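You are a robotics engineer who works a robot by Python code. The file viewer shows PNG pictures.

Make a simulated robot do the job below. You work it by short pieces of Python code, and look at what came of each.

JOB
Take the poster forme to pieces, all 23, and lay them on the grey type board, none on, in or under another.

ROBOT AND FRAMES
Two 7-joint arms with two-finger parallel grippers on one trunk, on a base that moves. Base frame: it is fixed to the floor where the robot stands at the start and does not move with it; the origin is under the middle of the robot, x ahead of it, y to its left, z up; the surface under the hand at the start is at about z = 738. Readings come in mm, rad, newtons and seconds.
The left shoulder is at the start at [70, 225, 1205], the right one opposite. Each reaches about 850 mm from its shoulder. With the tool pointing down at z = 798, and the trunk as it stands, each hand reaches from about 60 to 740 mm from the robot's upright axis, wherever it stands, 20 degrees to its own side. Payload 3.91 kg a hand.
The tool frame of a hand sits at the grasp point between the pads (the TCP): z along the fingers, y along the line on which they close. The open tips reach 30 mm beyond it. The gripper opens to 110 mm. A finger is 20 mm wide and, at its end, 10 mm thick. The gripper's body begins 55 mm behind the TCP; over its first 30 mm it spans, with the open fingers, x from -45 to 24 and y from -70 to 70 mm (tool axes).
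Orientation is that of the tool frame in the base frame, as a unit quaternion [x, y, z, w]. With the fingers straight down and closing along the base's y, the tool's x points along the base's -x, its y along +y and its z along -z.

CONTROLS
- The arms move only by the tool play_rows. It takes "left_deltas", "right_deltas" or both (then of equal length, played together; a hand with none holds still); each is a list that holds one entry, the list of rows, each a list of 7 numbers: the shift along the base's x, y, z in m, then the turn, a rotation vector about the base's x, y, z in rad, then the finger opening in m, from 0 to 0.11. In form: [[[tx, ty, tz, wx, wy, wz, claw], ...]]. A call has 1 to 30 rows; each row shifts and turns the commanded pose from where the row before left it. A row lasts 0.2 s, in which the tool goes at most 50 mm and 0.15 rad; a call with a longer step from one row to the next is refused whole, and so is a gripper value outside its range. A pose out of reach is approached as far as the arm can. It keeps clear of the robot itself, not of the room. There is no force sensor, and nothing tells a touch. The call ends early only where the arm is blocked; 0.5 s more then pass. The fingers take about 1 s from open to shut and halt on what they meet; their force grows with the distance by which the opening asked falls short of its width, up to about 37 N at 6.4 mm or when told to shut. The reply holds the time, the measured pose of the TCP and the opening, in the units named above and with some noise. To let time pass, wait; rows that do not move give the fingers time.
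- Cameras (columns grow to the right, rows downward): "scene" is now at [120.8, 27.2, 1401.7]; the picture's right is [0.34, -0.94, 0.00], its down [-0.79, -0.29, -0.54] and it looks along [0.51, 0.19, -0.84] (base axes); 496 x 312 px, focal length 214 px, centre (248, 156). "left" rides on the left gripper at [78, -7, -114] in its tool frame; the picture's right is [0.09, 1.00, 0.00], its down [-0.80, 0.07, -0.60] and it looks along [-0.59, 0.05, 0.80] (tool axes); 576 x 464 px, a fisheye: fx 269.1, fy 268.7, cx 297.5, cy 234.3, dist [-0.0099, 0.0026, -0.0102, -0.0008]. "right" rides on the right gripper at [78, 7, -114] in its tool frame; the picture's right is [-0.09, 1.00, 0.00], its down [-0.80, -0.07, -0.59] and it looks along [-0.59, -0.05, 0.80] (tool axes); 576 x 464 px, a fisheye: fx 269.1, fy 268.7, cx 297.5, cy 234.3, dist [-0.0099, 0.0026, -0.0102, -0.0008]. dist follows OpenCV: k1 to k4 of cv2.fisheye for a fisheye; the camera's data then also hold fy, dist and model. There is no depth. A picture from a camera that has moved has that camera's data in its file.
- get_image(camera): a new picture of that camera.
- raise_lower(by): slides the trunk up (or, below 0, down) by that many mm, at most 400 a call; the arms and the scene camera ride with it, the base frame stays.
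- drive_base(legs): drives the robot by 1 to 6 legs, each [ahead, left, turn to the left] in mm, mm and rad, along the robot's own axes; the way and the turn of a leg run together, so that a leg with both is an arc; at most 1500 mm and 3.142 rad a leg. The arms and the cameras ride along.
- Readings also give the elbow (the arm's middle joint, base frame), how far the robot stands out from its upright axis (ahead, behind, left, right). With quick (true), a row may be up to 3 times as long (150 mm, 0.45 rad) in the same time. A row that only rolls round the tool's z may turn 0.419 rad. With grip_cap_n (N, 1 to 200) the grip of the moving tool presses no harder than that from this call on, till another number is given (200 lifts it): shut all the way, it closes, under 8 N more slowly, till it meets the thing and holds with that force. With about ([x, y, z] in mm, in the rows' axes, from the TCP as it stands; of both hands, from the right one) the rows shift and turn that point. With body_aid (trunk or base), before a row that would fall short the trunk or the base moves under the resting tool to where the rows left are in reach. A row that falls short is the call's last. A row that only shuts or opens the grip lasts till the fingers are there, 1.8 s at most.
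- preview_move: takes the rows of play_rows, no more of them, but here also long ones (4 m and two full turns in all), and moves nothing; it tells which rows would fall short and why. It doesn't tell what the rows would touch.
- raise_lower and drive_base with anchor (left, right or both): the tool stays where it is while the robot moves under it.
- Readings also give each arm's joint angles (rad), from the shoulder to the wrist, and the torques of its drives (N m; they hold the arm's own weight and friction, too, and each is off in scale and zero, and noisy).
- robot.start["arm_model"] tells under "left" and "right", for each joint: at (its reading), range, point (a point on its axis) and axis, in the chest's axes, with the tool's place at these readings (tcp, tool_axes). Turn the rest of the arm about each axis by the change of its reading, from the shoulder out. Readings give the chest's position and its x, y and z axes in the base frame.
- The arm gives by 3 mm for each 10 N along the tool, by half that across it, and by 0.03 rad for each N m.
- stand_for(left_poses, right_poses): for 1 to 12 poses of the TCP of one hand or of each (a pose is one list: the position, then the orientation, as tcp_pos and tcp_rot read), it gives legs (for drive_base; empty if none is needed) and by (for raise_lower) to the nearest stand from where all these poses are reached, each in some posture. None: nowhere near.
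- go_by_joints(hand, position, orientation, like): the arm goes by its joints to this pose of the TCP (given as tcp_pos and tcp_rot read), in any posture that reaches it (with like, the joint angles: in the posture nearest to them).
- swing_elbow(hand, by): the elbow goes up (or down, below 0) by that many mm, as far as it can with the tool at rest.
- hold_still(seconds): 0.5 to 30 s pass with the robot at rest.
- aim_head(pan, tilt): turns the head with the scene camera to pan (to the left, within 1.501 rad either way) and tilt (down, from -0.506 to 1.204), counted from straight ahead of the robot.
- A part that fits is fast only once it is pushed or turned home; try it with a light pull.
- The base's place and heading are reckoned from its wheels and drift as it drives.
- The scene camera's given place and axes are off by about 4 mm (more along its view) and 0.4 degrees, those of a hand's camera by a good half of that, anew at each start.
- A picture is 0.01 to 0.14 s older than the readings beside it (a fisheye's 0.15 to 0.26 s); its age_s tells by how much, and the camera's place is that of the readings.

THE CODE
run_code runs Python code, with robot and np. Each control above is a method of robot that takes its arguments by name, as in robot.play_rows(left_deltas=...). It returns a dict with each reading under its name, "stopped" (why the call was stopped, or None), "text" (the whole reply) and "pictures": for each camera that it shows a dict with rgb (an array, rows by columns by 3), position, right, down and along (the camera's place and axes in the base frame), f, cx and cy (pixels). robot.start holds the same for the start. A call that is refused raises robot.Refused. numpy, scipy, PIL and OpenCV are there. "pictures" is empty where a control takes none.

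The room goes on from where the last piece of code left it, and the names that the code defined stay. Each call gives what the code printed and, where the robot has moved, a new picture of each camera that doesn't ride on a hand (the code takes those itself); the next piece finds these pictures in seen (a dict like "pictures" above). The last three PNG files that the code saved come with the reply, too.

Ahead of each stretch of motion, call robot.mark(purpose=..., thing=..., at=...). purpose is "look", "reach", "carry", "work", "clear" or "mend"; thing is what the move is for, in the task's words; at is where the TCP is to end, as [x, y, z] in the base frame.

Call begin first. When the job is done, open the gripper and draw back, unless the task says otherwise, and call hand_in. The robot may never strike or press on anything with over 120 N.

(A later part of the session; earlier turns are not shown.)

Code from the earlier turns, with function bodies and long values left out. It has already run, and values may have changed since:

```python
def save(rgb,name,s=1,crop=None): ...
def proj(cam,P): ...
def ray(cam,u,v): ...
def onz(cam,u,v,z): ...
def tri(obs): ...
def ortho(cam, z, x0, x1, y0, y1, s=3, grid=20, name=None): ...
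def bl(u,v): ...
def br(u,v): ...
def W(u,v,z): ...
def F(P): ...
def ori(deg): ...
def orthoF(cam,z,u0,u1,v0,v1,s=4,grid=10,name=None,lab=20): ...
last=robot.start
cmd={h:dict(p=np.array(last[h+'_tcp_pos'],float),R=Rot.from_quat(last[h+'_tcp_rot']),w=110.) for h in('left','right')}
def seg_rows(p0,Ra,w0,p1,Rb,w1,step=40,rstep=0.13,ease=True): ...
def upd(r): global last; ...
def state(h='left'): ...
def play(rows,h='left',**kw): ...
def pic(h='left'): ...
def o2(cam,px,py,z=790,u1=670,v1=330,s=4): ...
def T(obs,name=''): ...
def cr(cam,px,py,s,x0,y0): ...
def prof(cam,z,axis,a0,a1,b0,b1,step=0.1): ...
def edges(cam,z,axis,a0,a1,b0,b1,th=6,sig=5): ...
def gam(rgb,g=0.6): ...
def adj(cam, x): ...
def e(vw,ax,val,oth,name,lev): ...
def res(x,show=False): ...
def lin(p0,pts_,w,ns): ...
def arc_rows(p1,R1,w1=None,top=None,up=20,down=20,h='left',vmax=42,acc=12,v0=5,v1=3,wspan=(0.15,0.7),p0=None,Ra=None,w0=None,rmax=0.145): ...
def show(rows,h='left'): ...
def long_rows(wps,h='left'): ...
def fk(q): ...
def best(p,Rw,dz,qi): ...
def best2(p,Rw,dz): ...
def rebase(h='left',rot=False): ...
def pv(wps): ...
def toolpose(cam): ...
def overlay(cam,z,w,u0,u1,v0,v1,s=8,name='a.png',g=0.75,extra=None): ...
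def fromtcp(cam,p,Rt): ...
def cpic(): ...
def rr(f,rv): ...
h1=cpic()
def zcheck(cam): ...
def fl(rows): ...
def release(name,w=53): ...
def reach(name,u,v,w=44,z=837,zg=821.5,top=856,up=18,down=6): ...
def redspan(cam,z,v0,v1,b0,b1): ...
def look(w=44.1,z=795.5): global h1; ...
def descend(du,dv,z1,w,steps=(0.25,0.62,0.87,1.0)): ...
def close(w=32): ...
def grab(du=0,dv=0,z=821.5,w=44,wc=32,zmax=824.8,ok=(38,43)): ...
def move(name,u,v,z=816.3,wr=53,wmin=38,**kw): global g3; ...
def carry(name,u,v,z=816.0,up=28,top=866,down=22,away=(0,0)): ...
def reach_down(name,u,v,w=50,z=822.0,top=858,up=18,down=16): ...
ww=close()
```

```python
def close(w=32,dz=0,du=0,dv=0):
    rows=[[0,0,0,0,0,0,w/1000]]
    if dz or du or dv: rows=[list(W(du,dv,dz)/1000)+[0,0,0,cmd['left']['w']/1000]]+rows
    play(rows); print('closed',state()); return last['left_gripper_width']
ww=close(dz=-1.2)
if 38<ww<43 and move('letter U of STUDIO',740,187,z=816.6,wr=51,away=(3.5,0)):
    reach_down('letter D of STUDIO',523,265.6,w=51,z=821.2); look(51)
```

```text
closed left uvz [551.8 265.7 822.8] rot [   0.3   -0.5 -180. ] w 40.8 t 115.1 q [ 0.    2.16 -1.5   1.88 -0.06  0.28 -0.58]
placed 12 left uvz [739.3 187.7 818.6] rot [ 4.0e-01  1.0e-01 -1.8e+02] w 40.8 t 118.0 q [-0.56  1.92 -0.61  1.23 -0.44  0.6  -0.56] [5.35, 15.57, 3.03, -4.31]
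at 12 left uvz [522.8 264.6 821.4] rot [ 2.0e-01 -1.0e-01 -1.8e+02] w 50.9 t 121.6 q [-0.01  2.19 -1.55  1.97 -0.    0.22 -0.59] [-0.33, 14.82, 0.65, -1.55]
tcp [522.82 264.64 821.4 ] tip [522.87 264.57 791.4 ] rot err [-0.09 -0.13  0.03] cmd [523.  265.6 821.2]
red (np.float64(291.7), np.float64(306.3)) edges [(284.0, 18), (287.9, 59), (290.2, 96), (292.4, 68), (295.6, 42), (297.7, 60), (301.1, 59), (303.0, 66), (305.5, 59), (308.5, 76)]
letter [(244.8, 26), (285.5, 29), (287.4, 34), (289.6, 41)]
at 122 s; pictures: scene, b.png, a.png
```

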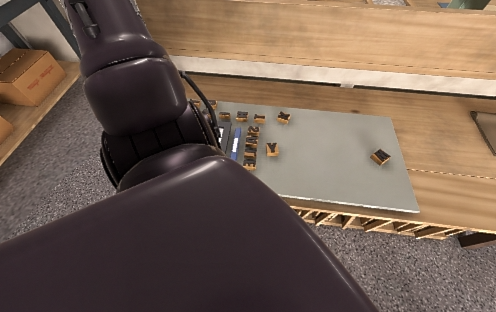

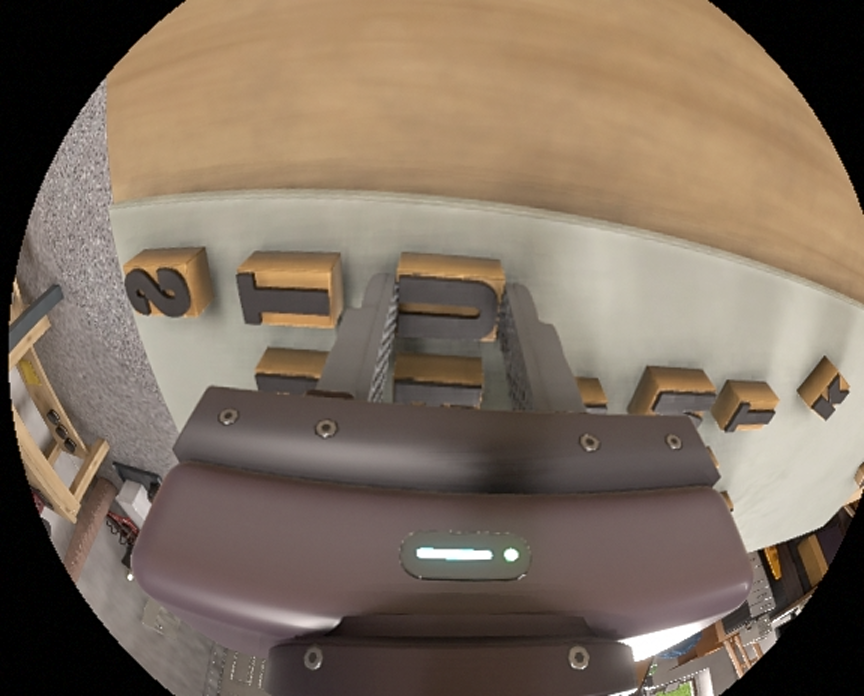

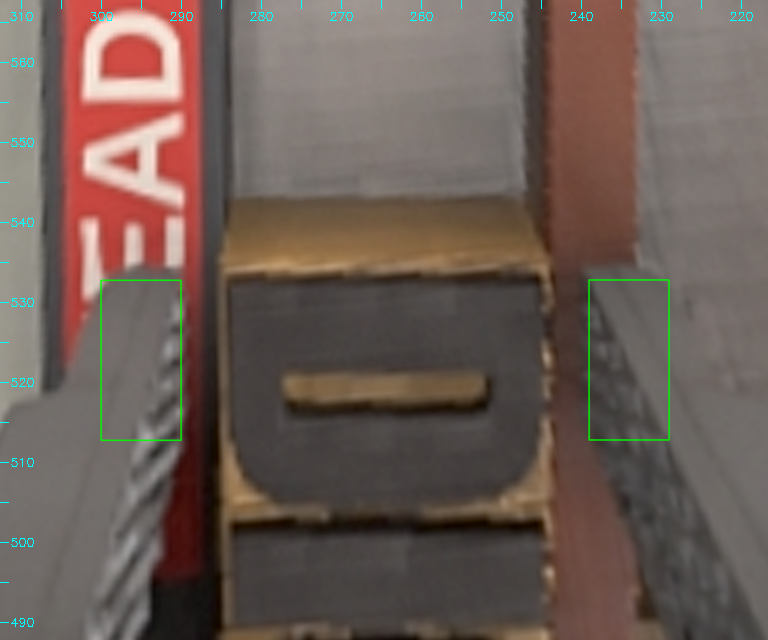

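```python
ww=close()
if 38<ww<43 and move('letter D of STUDIO',740,119,z=816.2,wr=51,away=(3.5,0)):
    reach_down('letter I of STUDIO',504.5,265.6,w=51,z=821.4); look(51)
```

```text
closed left uvz [523.  264.6 821.5] rot [ 1.0e-01 -4.0e-01 -1.8e+02] w 40.7 t 122.6 q [-0.01  2.19 -1.55  1.96 -0.    0.22 -0.59]
placed 14 left uvz [738.2 121.  816.9] rot [ 2.0e-01 -1.0e-01 -1.8e+02] w 40.7 t 125.7 q [-0.71  1.97 -0.37  1.28 -0.5   0.55 -0.48] [7.63, 12.65, 2.68, -3.73]
at 13 left uvz [502.6 267.5 822.9] rot [ 2.0e-01 -1.0e-01 -1.8e+02] w 50.5 t 129.4 q [ 0.01  2.2  -1.6   2.02  0.02  0.18 -0.62] [-0.53, 15.12, 0.06, -0.7]
tcp [502.55 267.48 822.9 ] tip [502.6  267.41 792.9 ] rot err [-0.09 -0.13  0.03] cmd [504.5 265.6 821.4]
red (np.float64(289.1), np.float64(297.7)) edges [(285.6, 32), (286.9, 16), (290.0, 61), (292.5, 63), (297.7, 64), (299.9, 63), (305.1, 60), (307.6, 62), (310.6, 76)]
letter [(289.5, 47), (292.6, 39)]
at 130 s; pictures: scene, b.png, a.png
```

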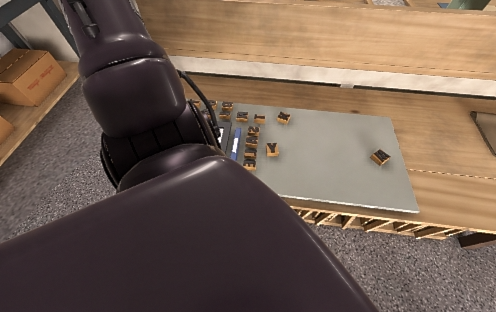

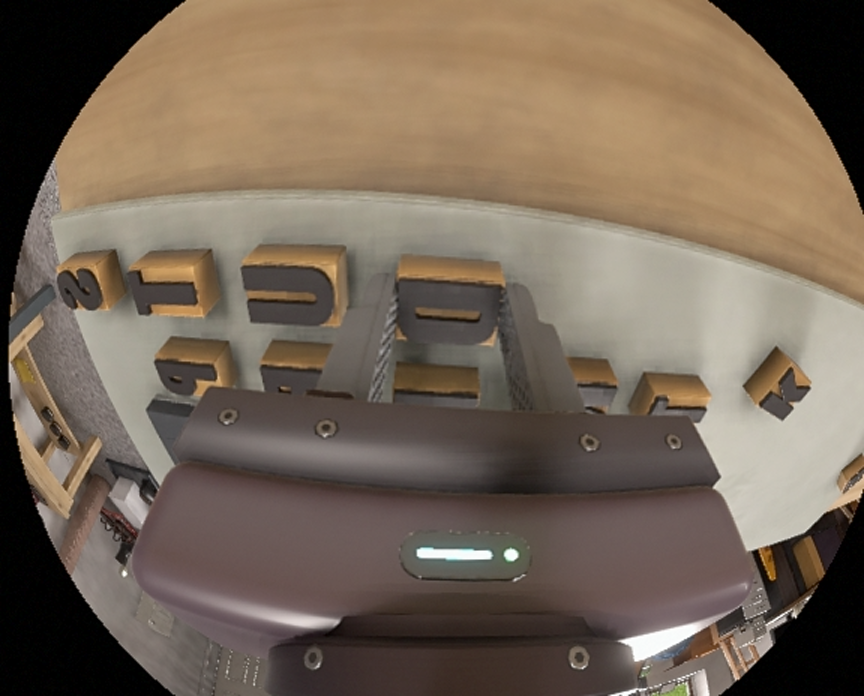

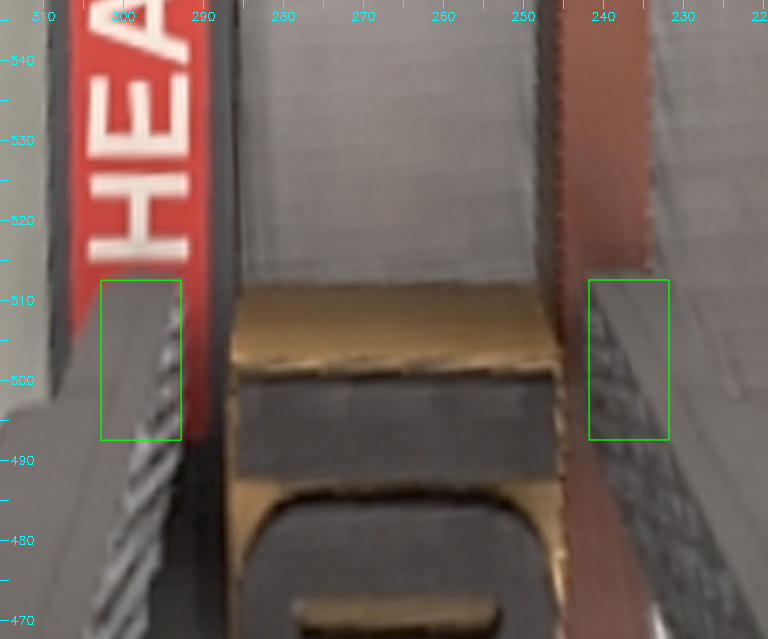

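```python
ww=close()
if 38<ww<43 and move('letter I of STUDIO',743,52,z=816.5,wr=51,away=(3.5,0)):
    reach_down('letter O of STUDIO',476,265.6,w=51,z=821.3); look(51)
```

```text
closed left uvz [501.5 265.5 822.2] rot [   0.2   -0.3 -180. ] w 40.4 t 130.5 q [ 0.01  2.2  -1.6   2.02  0.02  0.18 -0.62]
placed 15 left uvz [739.6  51.8 817.2] rot [   0.2    0.  -180. ] w 40.4 t 133.9 q [-0.92  2.07 -0.16  1.27 -0.49  0.56 -0.34] [8.36, 9.61, 3.45, -3.18]
at 15 left uvz [473.6 266.  822.1] rot [ 2.0e-01 -1.0e-01 -1.8e+02] w 50.6 t 138.7 q [ 0.03  2.22 -1.66  2.09  0.04  0.12 -0.65] [-0.99, 12.97, 0.7, -0.72]
tcp [473.65 266.02 822.1 ] tip [473.7  265.95 792.1 ] rot err [-0.09 -0.13  0.03] cmd [476.  265.6 821.3]
red (np.float64(288.4), np.float64(307.0)) edges [(286.3, 25), (289.0, 32), (306.5, 32), (309.6, 76)]
letter [(244.7, 63), (247.9, 37), (283.0, 44), (285.8, 67), (291.1, 51)]
at 139 s; pictures: scene, b.png, a.png
```

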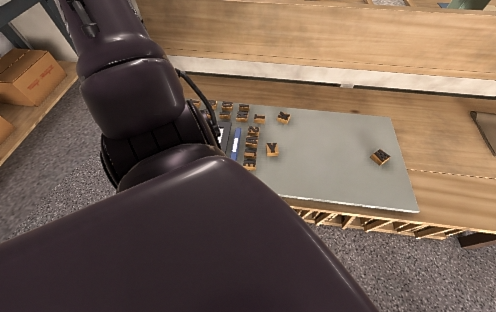

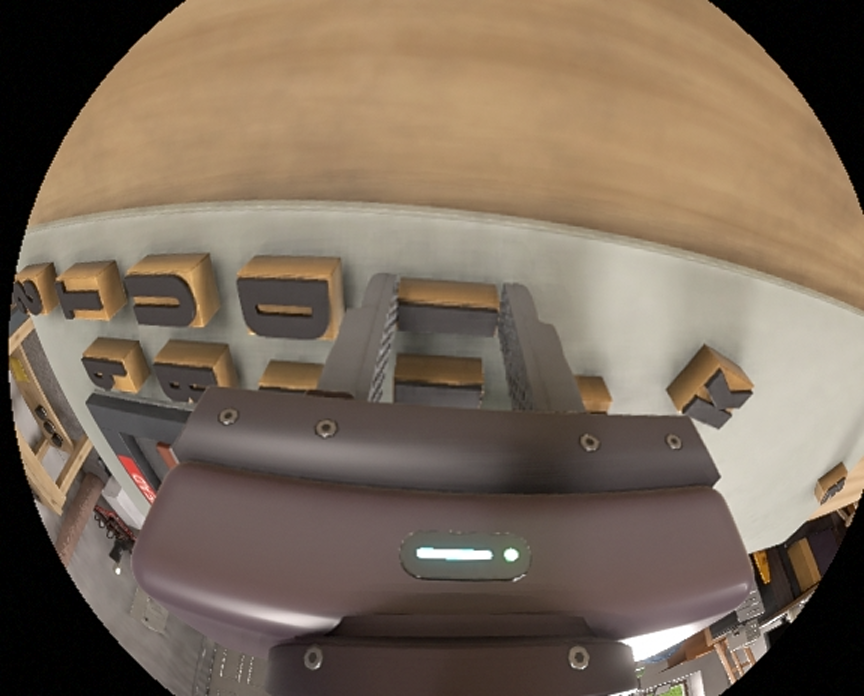

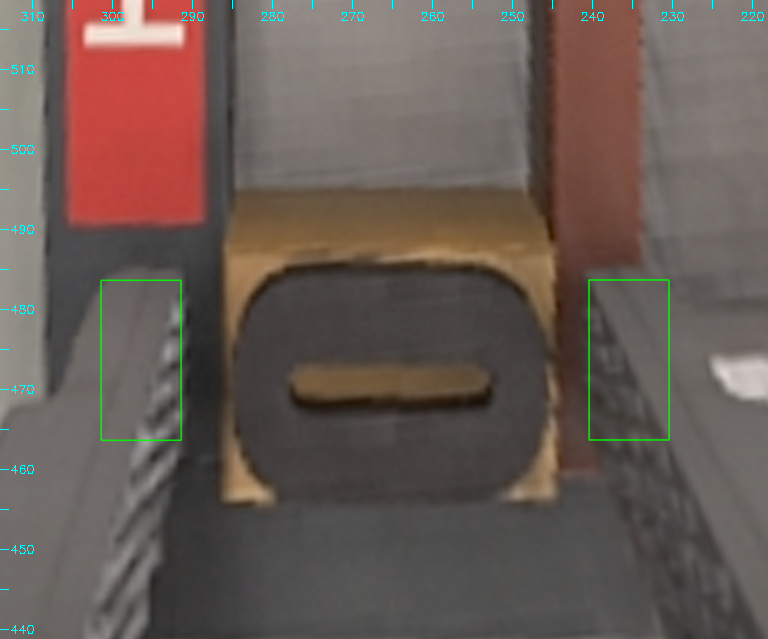

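```python
ww=close()
if 38<ww<43 and move('letter O of STUDIO',738,-16,z=816.5,wr=51,away=(3,0)):
    print(pv([(738,-16,860,-180),(539,238,860,-180),(539,238,811,-180),(539,238,860,-180),(538,-130,860,-180),(538,-130,805,-180),(538,-130,860,-180),(539,184,860,-180),(538,-170,860,-180),(538,-170,805,-180)]))
    reach_down('first reglet',540,238,w=28,z=812,down=26); look(28,z=791.4); save(gam(h1['rgb'],0.8),'c.png',1.5)
```

```text
closed left uvz [474.4 264.9 822.2] rot [ 1.0e-01 -4.0e-01 -1.8e+02] w 40.9 t 139.5 q [ 0.03  2.21 -1.66  2.09  0.04  0.12 -0.65]
placed 17 left uvz [735.9 -15.2 816.8] rot [ 2.0e-01 -1.0e-01 -1.8e+02] w 40.9 t 143.3 q [-1.05  2.17  0.    1.26 -0.51  0.56 -0.22] [10.91, 6.96, 3.88, -3.48]
every row is in reach
at 14 left uvz [537.9 238.7 812.1] rot [1.000e-01 2.000e-01 1.799e+02] w 27.6 t 147.7 q [-0.    2.15 -1.44  1.95 -0.1   0.2  -0.56] [0.34, 15.83, 1.44, -1.23]
tcp [537.89 238.72 812.1 ] tip [537.82 238.67 782.1 ] rot err [-0.13  0.09 -0.1 ] cmd [540. 238. 812.]
red None edges [(281.4, 31)]
letter [(226.7, 26), (245.0, 45), (250.8, 29), (252.1, 51)]
at 148 s; pictures: scene, b.png, a.png, c.png
```

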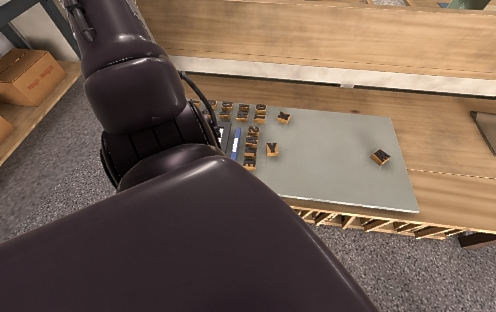

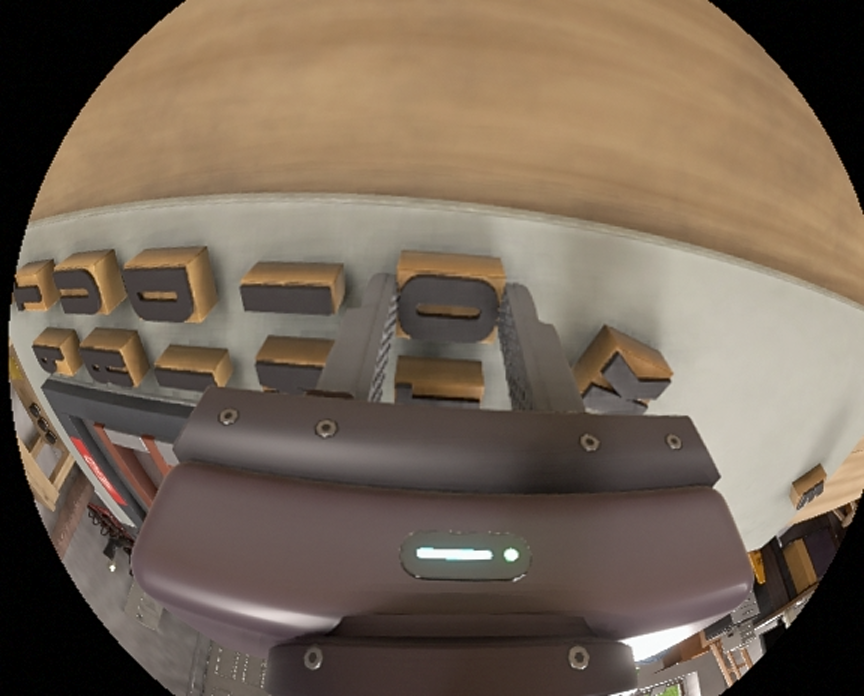

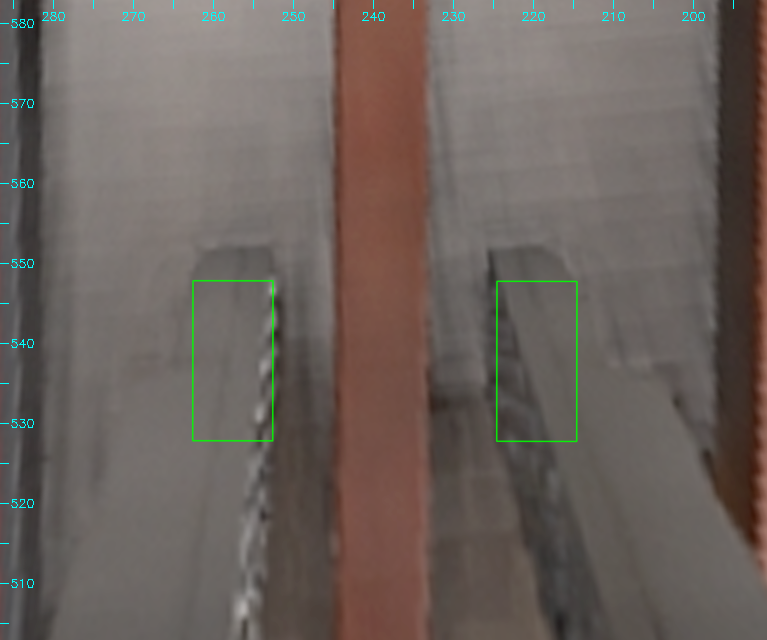

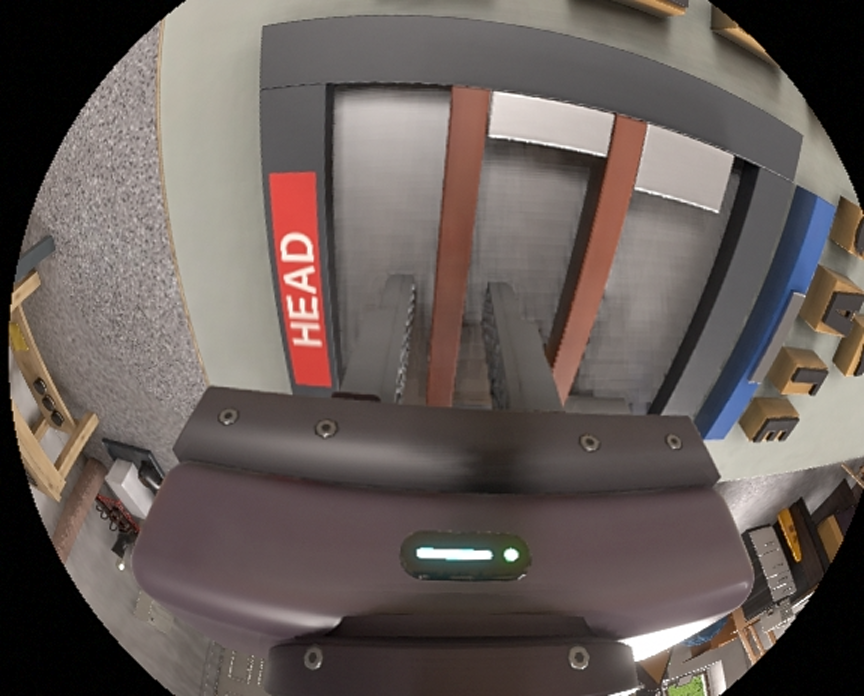

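```python
ww=close(w=4)
if 9<ww<14 and move('first reglet',539,-172,z=806.8,wr=27,wmin=9,away=(0,2.5),up=28,top=862,down=28):
    reach_down('second reglet',540,184.6,w=27,z=812,up=26,down=26); look(27,z=791.4); save(gam(h1['rgb'],0.8),'c.png',1.5)
```

```text
closed left uvz [537.7 237.6 811.6] rot [   0.2    0.  -180. ] w 10.6 t 148.5 q [-0.    2.15 -1.44  1.95 -0.1   0.2  -0.56]
placed 17 left uvz [ 535.6 -171.9  808.5] rot [   0.    0. -180.] w 10.6 t 152.3 q [-1.08  2.37  0.34  1.78 -0.66  0.18  0.27] [11.88, 3.23, 4.7, -0.97]
at 15 left uvz [537.  185.5 811.9] rot [ -0.   -0.  179.9] w 26.7 t 157.3 q [-0.02  2.15 -1.28  2.02 -0.22  0.14 -0.48] [1.46, 14.25, 2.3, -0.86]
tcp [537.   185.54 811.9 ] tip [537.   185.54 781.9 ] rot err [-0.  -0.  -0.1] cmd [540.  184.6 812. ]
red None edges []
letter [(173.9, 27), (178.2, 27), (188.6, 35), (198.7, 42)]
at 157 s; pictures: scene, b.png, a.png, c.png
```

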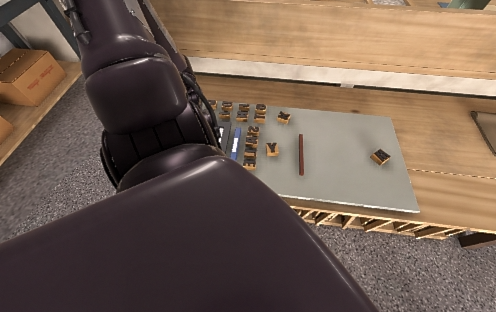

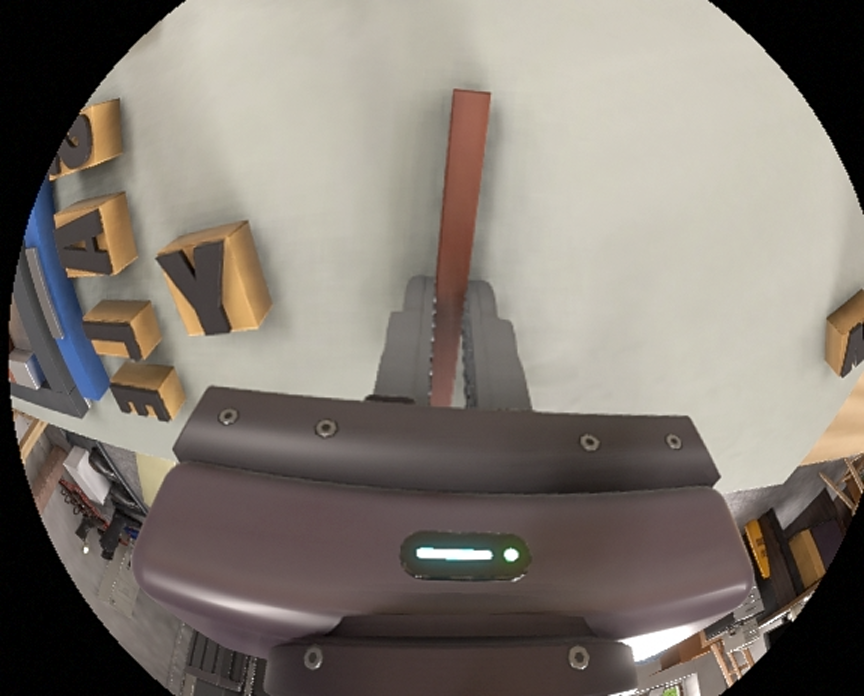

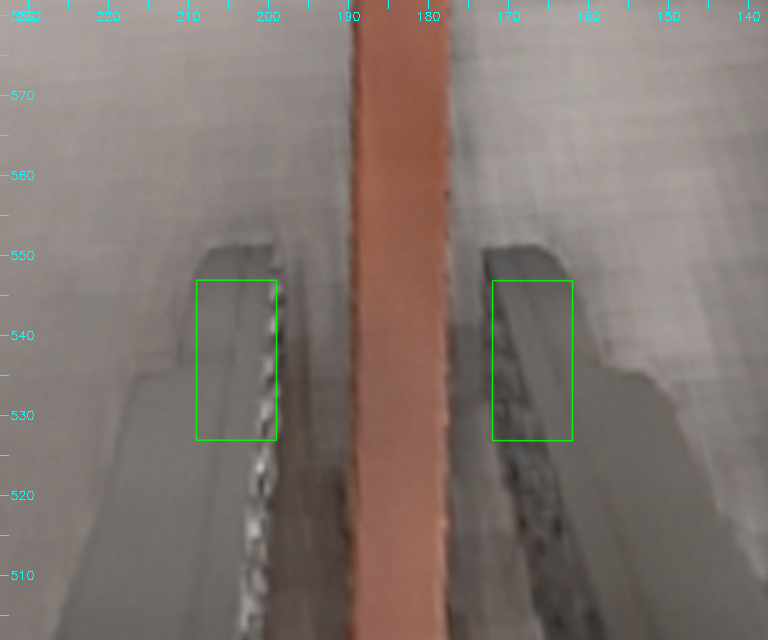

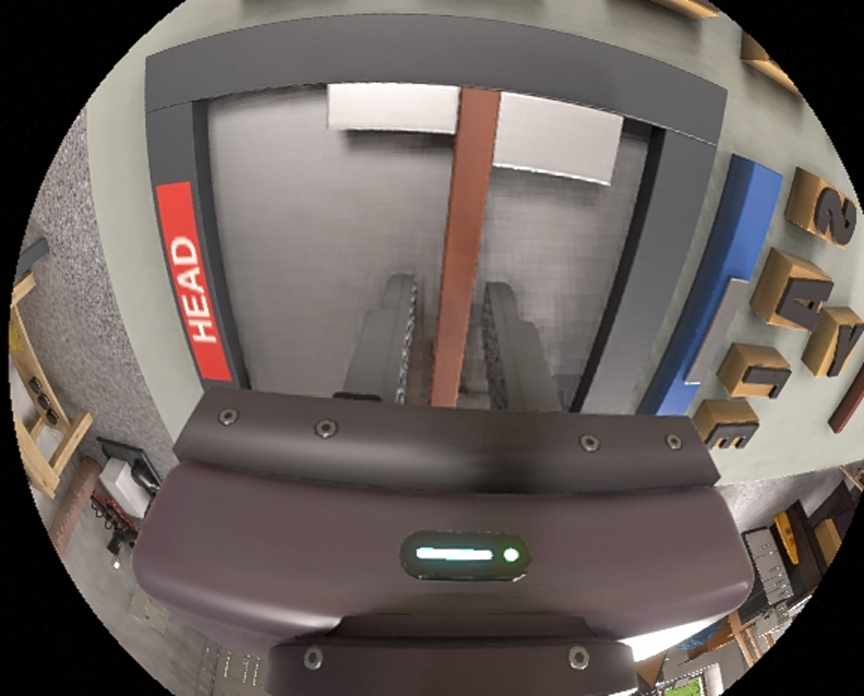

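```python
ww=close(w=4,dv=-1.2)
if 9<ww<14:
    robot.mark(purpose='carry',thing='second reglet',at=list(W(539,-131,807)))
    pre=[list(W(*d)/1000)+[0,0,0,0.004] for d in[(0,-2.8,0.3),(0,-2.7,0.5),(0,0.8,3)]]
    p0=cmd['left']['p']+sum(np.array(x[:3]) for x in pre)*1000
    rows=pre+arc_rows(W(539,-131,807),ori(-180),top=862,up=25,down=28,v0=4,v1=2.5,acc=11,vmax=44,p0=p0)
    play(rows); print(len(rows),state(),last['left_joint torques'][:4])
    g3=cpic(); save(gam(g3['rgb'],0.8),'b.png',1.5)
    orthoF(g3,791.4,420,660,80,320,s=3,name='a.png')
```

```text
closed left uvz [538.2 184.1 811.4] rot [ -0.   -0.  179.9] w 10.8 t 158.1 q [-0.02  2.15 -1.28  2.02 -0.23  0.14 -0.47]
17 left uvz [ 537.6 -131.3  807.1] rot [ 2.000e-01 -1.000e-01  1.799e+02] w 10.8 t 161.9 q [-1.02  2.24  0.29  1.85 -0.7   0.12  0.18] [11.1, 5.22, 5.57, -0.3]
at 162 s; pictures: scene, b.png, a.png
```

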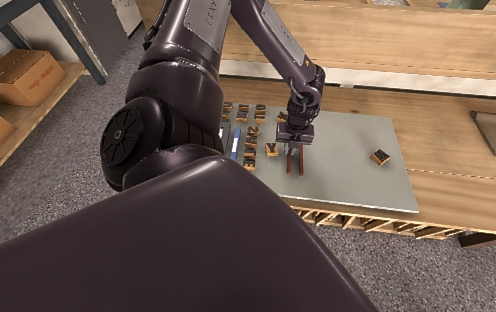

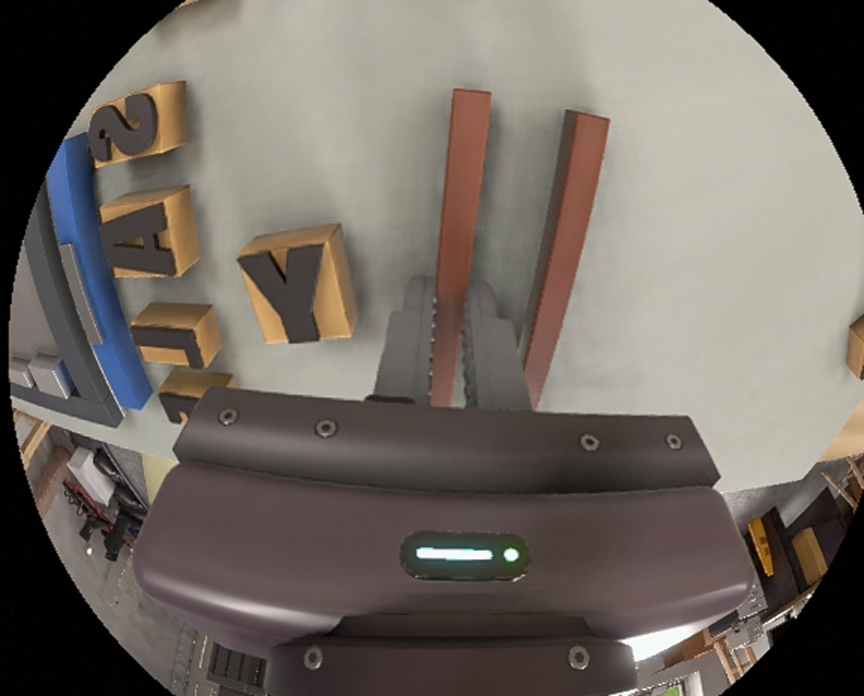

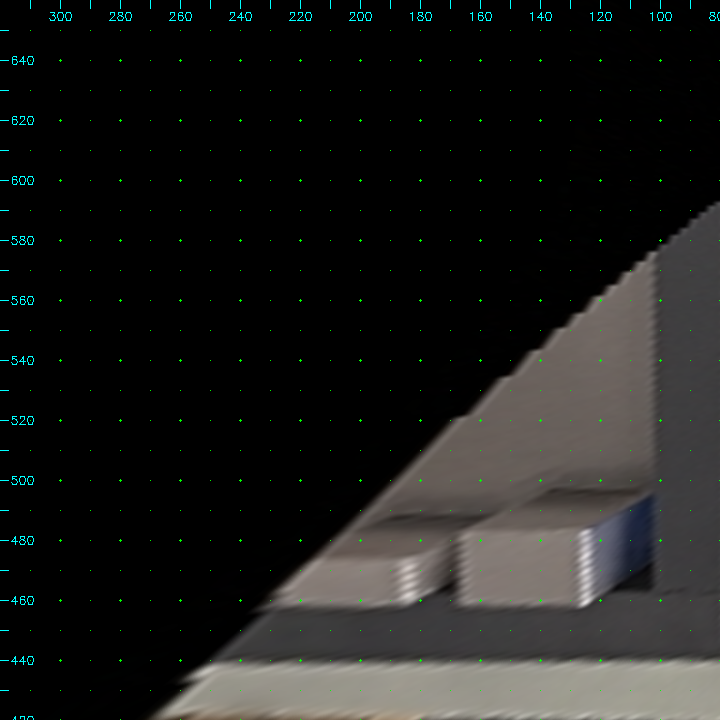

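```python
release('second reglet',26)
robot.mark(purpose='reach',thing='far narrow spacer',at=list(W(607,211,813)))
rows=arc_rows(W(607.5,211,830),ori(-180),top=856,up=26,down=8,v0=6,v1=2,acc=11,vmax=44)
for i,x in enumerate(rows): x[6]=0.026 if i<4 else 0.048
play(rows); print(state())
h1=cpic(); overlay(h1,791.4,48,575,645,105,250,s=7)
print([e_ for e_ in edges(h1,791.4,'v',105,250,613,617) if e_[1]>20]); print([e_ for e_ in edges(h1,791.4,'u',580,630,200,220) if e_[1]>15])
save(gam(h1['rgb'],0.8),'b.png',1.5)
```

```text
left uvz [604.  212.9 828.3] rot [ -0.2  -0.  179.9] w 47.8 t 165.9 q [-0.    2.12 -1.25  1.8  -0.28  0.33 -0.53]
tcp [604.04 212.89 828.3 ] tip [604.1  212.87 798.3 ] rot err [ 0.02 -0.11 -0.1 ] cmd [607.5 211.  830. ]
[(120.5, 54), (127.4, 37), (133.5, 99), (174.0, 97), (178.9, 28), (183.7, 24), (192.5, 69), (233.1, 50)]
[(603.5, 110), (605.1, 49), (619.4, 129)]
at 166 s; pictures: scene, a.png, b.png
```

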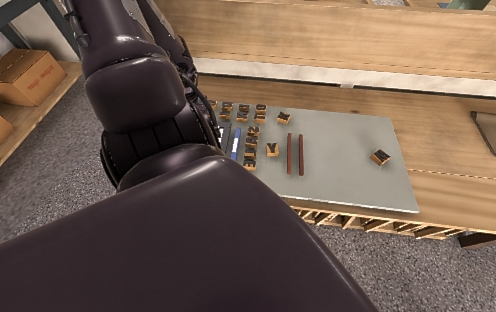

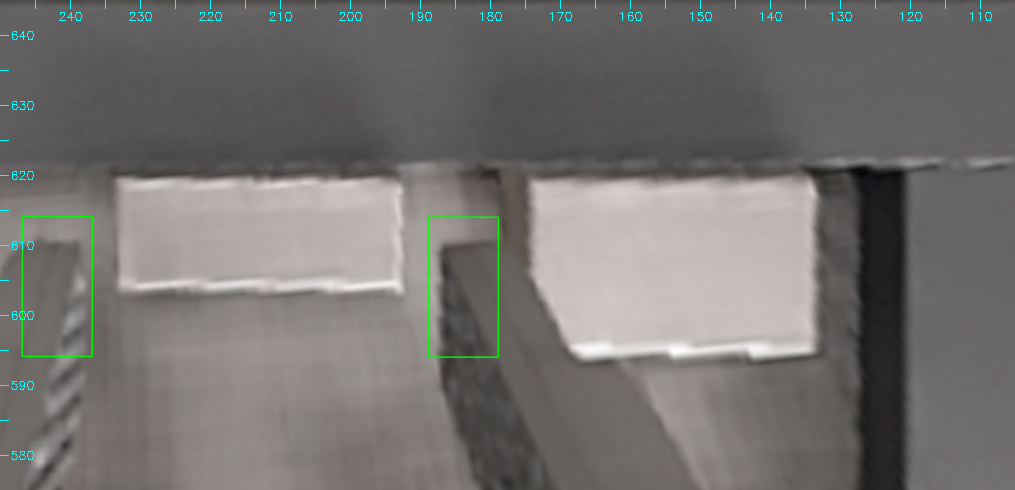

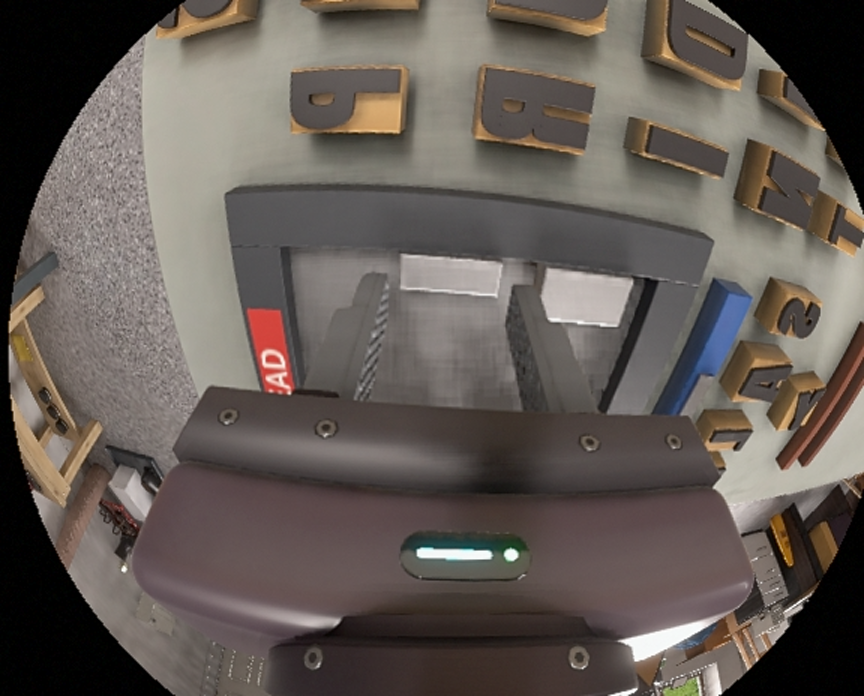

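```python
def hover(name,u,v,w,z=830,zg=813.5,up=26,top=856):
    global h1
    robot.mark(purpose='reach',thing=name,at=list(W(u,v,zg)))
    w0=cmd['left']['w']
    rows=arc_rows(W(u,v,z),ori(-180),top=top,up=up,down=8,v0=6,v1=2,acc=11,vmax=44)
    for i,x in enumerate(rows): x[6]=(w0 if i<4 else w)/1000
    play(rows); print(state())
    h1=cpic(); overlay(h1,791.4,w,u-32,u+38,105,250,s=7)
    save(gam(h1['rgb'],0.8),'c.png',1.5)
if grab(1,0.5,z=813.5,w=48,zmax=816.5) and move('far narrow spacer',680,323,z=808.3,wr=52,away=(-2.5,0),up=28,top=858,down=28):
    hover('far wide spacer',606,151.5,47)
    print([e_ for e_ in edges(h1,791.4,'v',105,200,612,617) if e_[1]>20]); print([e_ for e_ in edges(h1,791.4,'u',580,630,145,160) if e_[1]>15])
```

```text
down left uvz [608.6 212.9 813.3] rot [   0.5    0.3 -179.9] w 47.8 t 166.9 q [-0.02  2.07 -1.24  1.76 -0.28  0.31 -0.53] cmd [608.5 211.5 813.5] [1.71, 16.07, 2.78, -2.18]
closed left uvz [608.8 212.4 813.1] rot [ 4.000e-01  1.000e-01 -1.799e+02] w 41.1 t 167.7 q [-0.02  2.06 -1.24  1.76 -0.28  0.31 -0.53]
placed 11 left uvz [676.1 321.5 808.2] rot [ 4.000e-01  1.000e-01 -1.799e+02] w 41.1 t 170.8 q [-0.03  1.89 -1.39  1.27 -0.18  0.61 -0.65] [1.49, 20.66, 1.35, -3.96]
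left uvz [604.7 152.1 830.8] rot [  0.   -0.2 179.9] w 47.1 t 174.1 q [-0.04  2.1  -1.05  1.86 -0.42  0.27 -0.45]
tcp [604.74 152.11 830.8 ] tip [604.76 152.17 800.8 ] rot err [ 0.11  0.02 -0.1 ] cmd [606.  151.5 830. ]
[(116.8, 57), (119.9, 55), (131.4, 126), (171.6, 52)]
[(595.1, 104), (596.7, 44), (620.3, 123)]
at 174 s; pictures: scene, b.png, a.png, c.png
```

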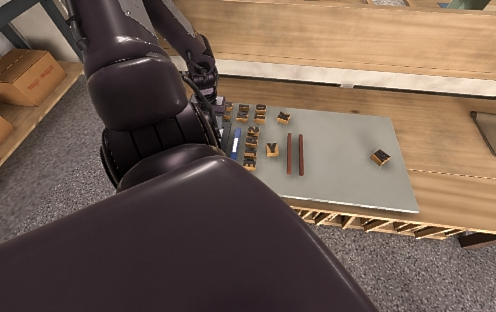

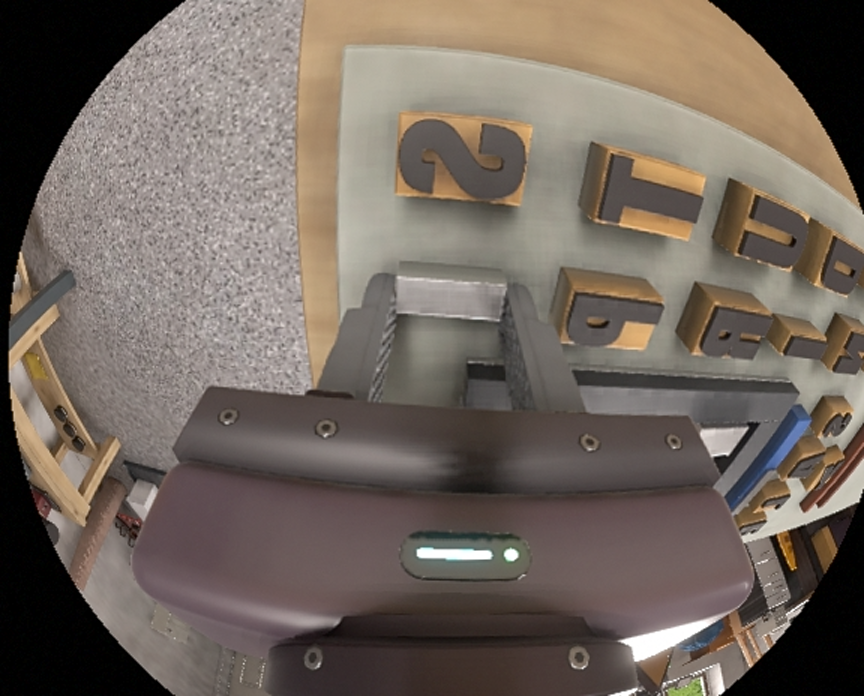

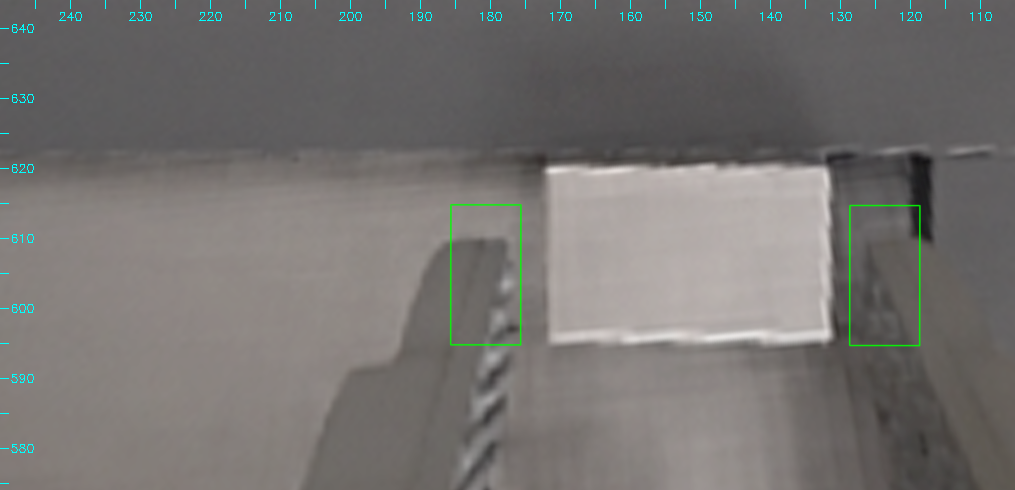

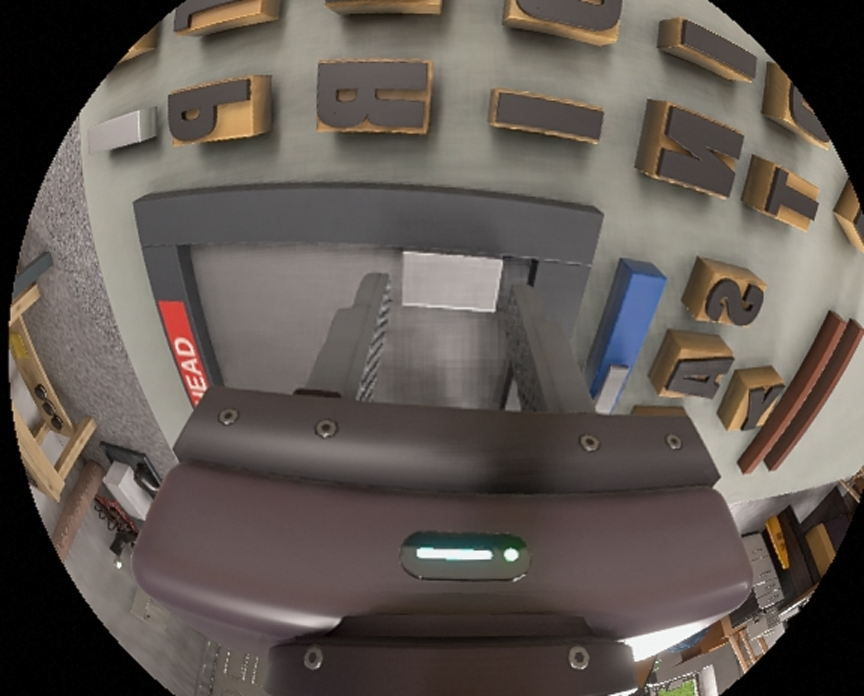

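```python
if grab(0,-0.2,z=813.5,w=47,zmax=816.5) and move('far wide spacer',617,-68,z=808.3,wr=52,away=(-2.5,0),up=28,top=860,down=30):
    hover('near narrow spacer',472,211,48)
    print([e_ for e_ in edges(h1,791.4,'v',105,250,468,472) if e_[1]>20]); print([e_ for e_ in edges(h1,791.4,'u',450,490,205,220) if e_[1]>15])
```

```text
down left uvz [604.2 153.4 814.2] rot [-1.000e-01 -2.000e-01  1.799e+02] w 47.1 t 175.3 q [-0.06  2.05 -1.05  1.83 -0.41  0.24 -0.46] cmd [606.  151.3 813.5] [3.42, 15.48, 3.27, -1.56]
closed left uvz [604.1 151.1 814.7] rot [-2.000e-01  1.000e-01 -1.799e+02] w 40.8 t 176.1 q [-0.06  2.05 -1.04  1.83 -0.42  0.24 -0.46]
placed 13 left uvz [614.8 -68.7 809.6] rot [  -0.     0.2 -180. ] w 40.8 t 179.3 q [-0.91  2.09  0.13  1.69 -0.71  0.22 -0.1 ] [10.51, 7.92, 5.14, -1.38]
left uvz [469.3 212.1 831. ] rot [ -0.3   0.5 179.9] w 48.0 t 183.0 q [ 0.09  2.26 -1.53  2.22 -0.11  0.05 -0.59]
tcp [469.31 212.12 831.  ] tip [469.34 211.93 801.  ] rot err [-0.31 -0.18 -0.1 ] cmd [472. 211. 830.]
[(120.2, 60), (127.2, 37), (134.2, 114), (172.7, 71), (185.5, 24), (193.5, 113), (234.0, 56), (237.1, 33), (238.7, 28)]
[(456.0, 129), (457.7, 41), (472.0, 70), (476.7, 17), (478.6, 22)]
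at 183 s; pictures: scene, b.png, a.png, c.png
```

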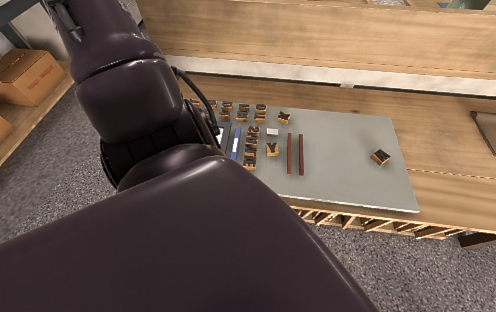

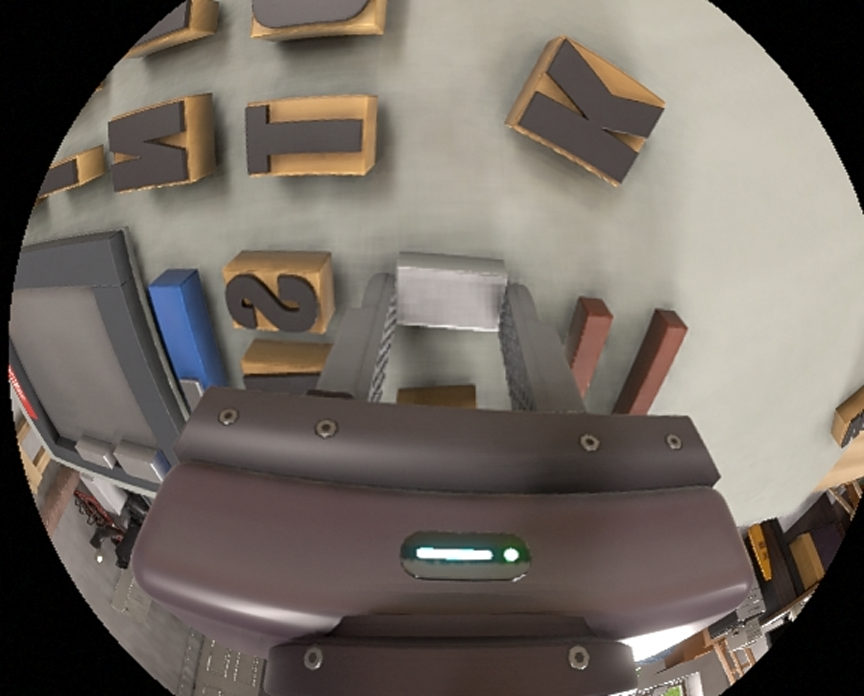

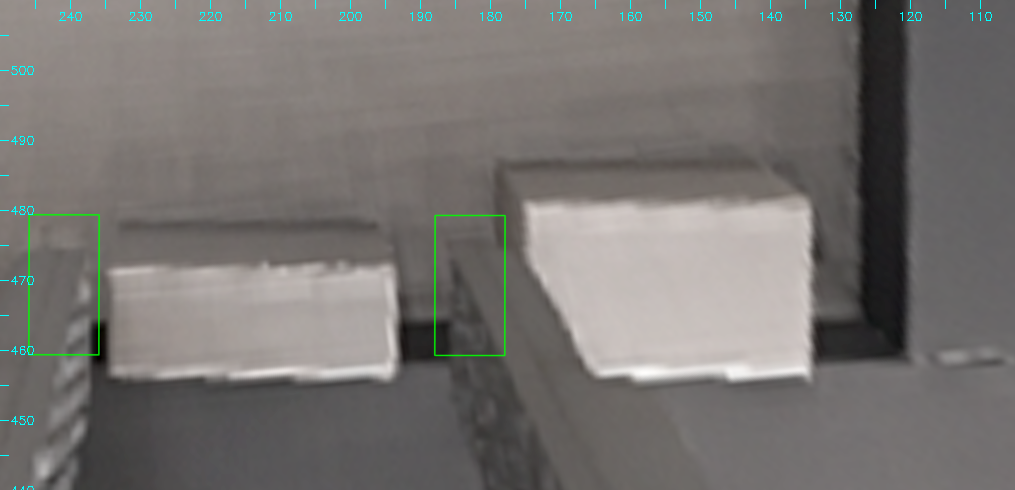

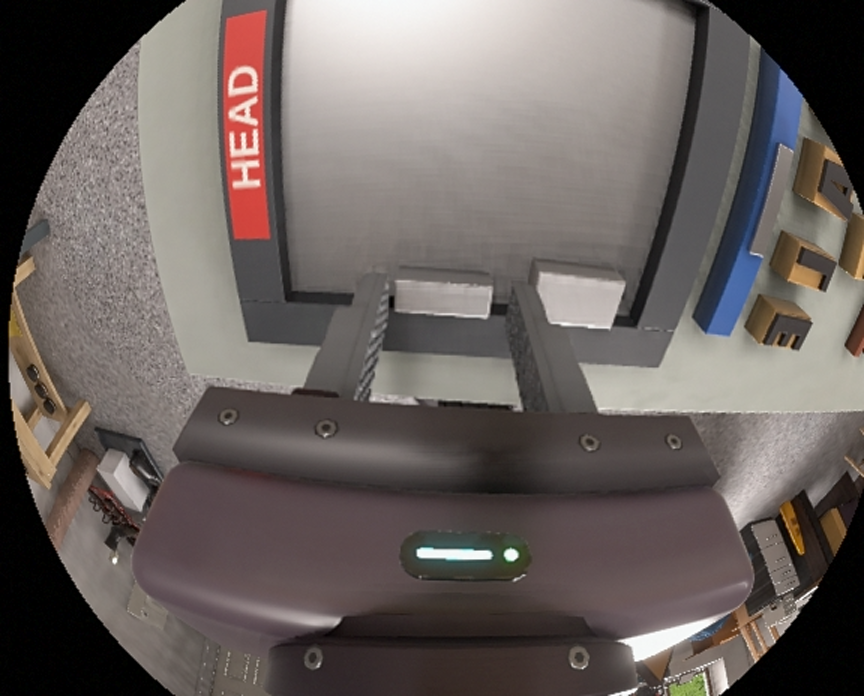

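```python
if grab(0,1.8,z=813.5,w=48,zmax=816.5) and move('near narrow spacer',428,-68,z=808.3,wr=52,away=(2.5,0),up=28,top=860,down=30):
    hover('near wide spacer',473,152.5,47)
    print([e_ for e_ in edges(h1,791.4,'v',105,200,476,479) if e_[1]>20]); print([e_ for e_ in edges(h1,791.4,'u',450,490,145,160) if e_[1]>15])
```

```text
down left uvz [469.2 213.5 814.7] rot [ -0.3   0.5 179.9] w 48.0 t 184.1 q [ 0.09  2.2  -1.54  2.18 -0.1   0.02 -0.59] cmd [472.  212.8 813.5] [-0.43, 13.38, 1.01, 0.57]
closed left uvz [470.5 213.1 813. ] rot [-1.000e-01  5.000e-01  1.799e+02] w 40.7 t 185.1 q [ 0.09  2.2  -1.54  2.18 -0.11  0.02 -0.59]
placed 14 left uvz [423.5 -67.8 808. ] rot [ 4.0e-01  1.0e-01 -1.8e+02] w 40.7 t 189.1 q [-0.96  1.97  0.29  2.26 -0.86 -0.24  0.24] [7.73, 4.46, 4.44, 1.88]
left uvz [443.6  20.1 854.5] rot [ 1.0e-01  2.0e-01 -1.8e+02] w 46.6 t 192.3 q [-1.14  1.17  0.87  2.36 -1.47 -0.34 -0.18]
tcp [443.61  20.06 854.5 ] tip [443.68  20.11 824.5 ] rot err [ 0.13 -0.09  0.03] cmd [473.  152.5 830. ]
[(112.0, 31), (129.7, 73), (170.7, 37)]
[(454.0, 84), (477.8, 24), (479.3, 72)]
at 192 s; pictures: scene, b.png, a.png, c.png
```

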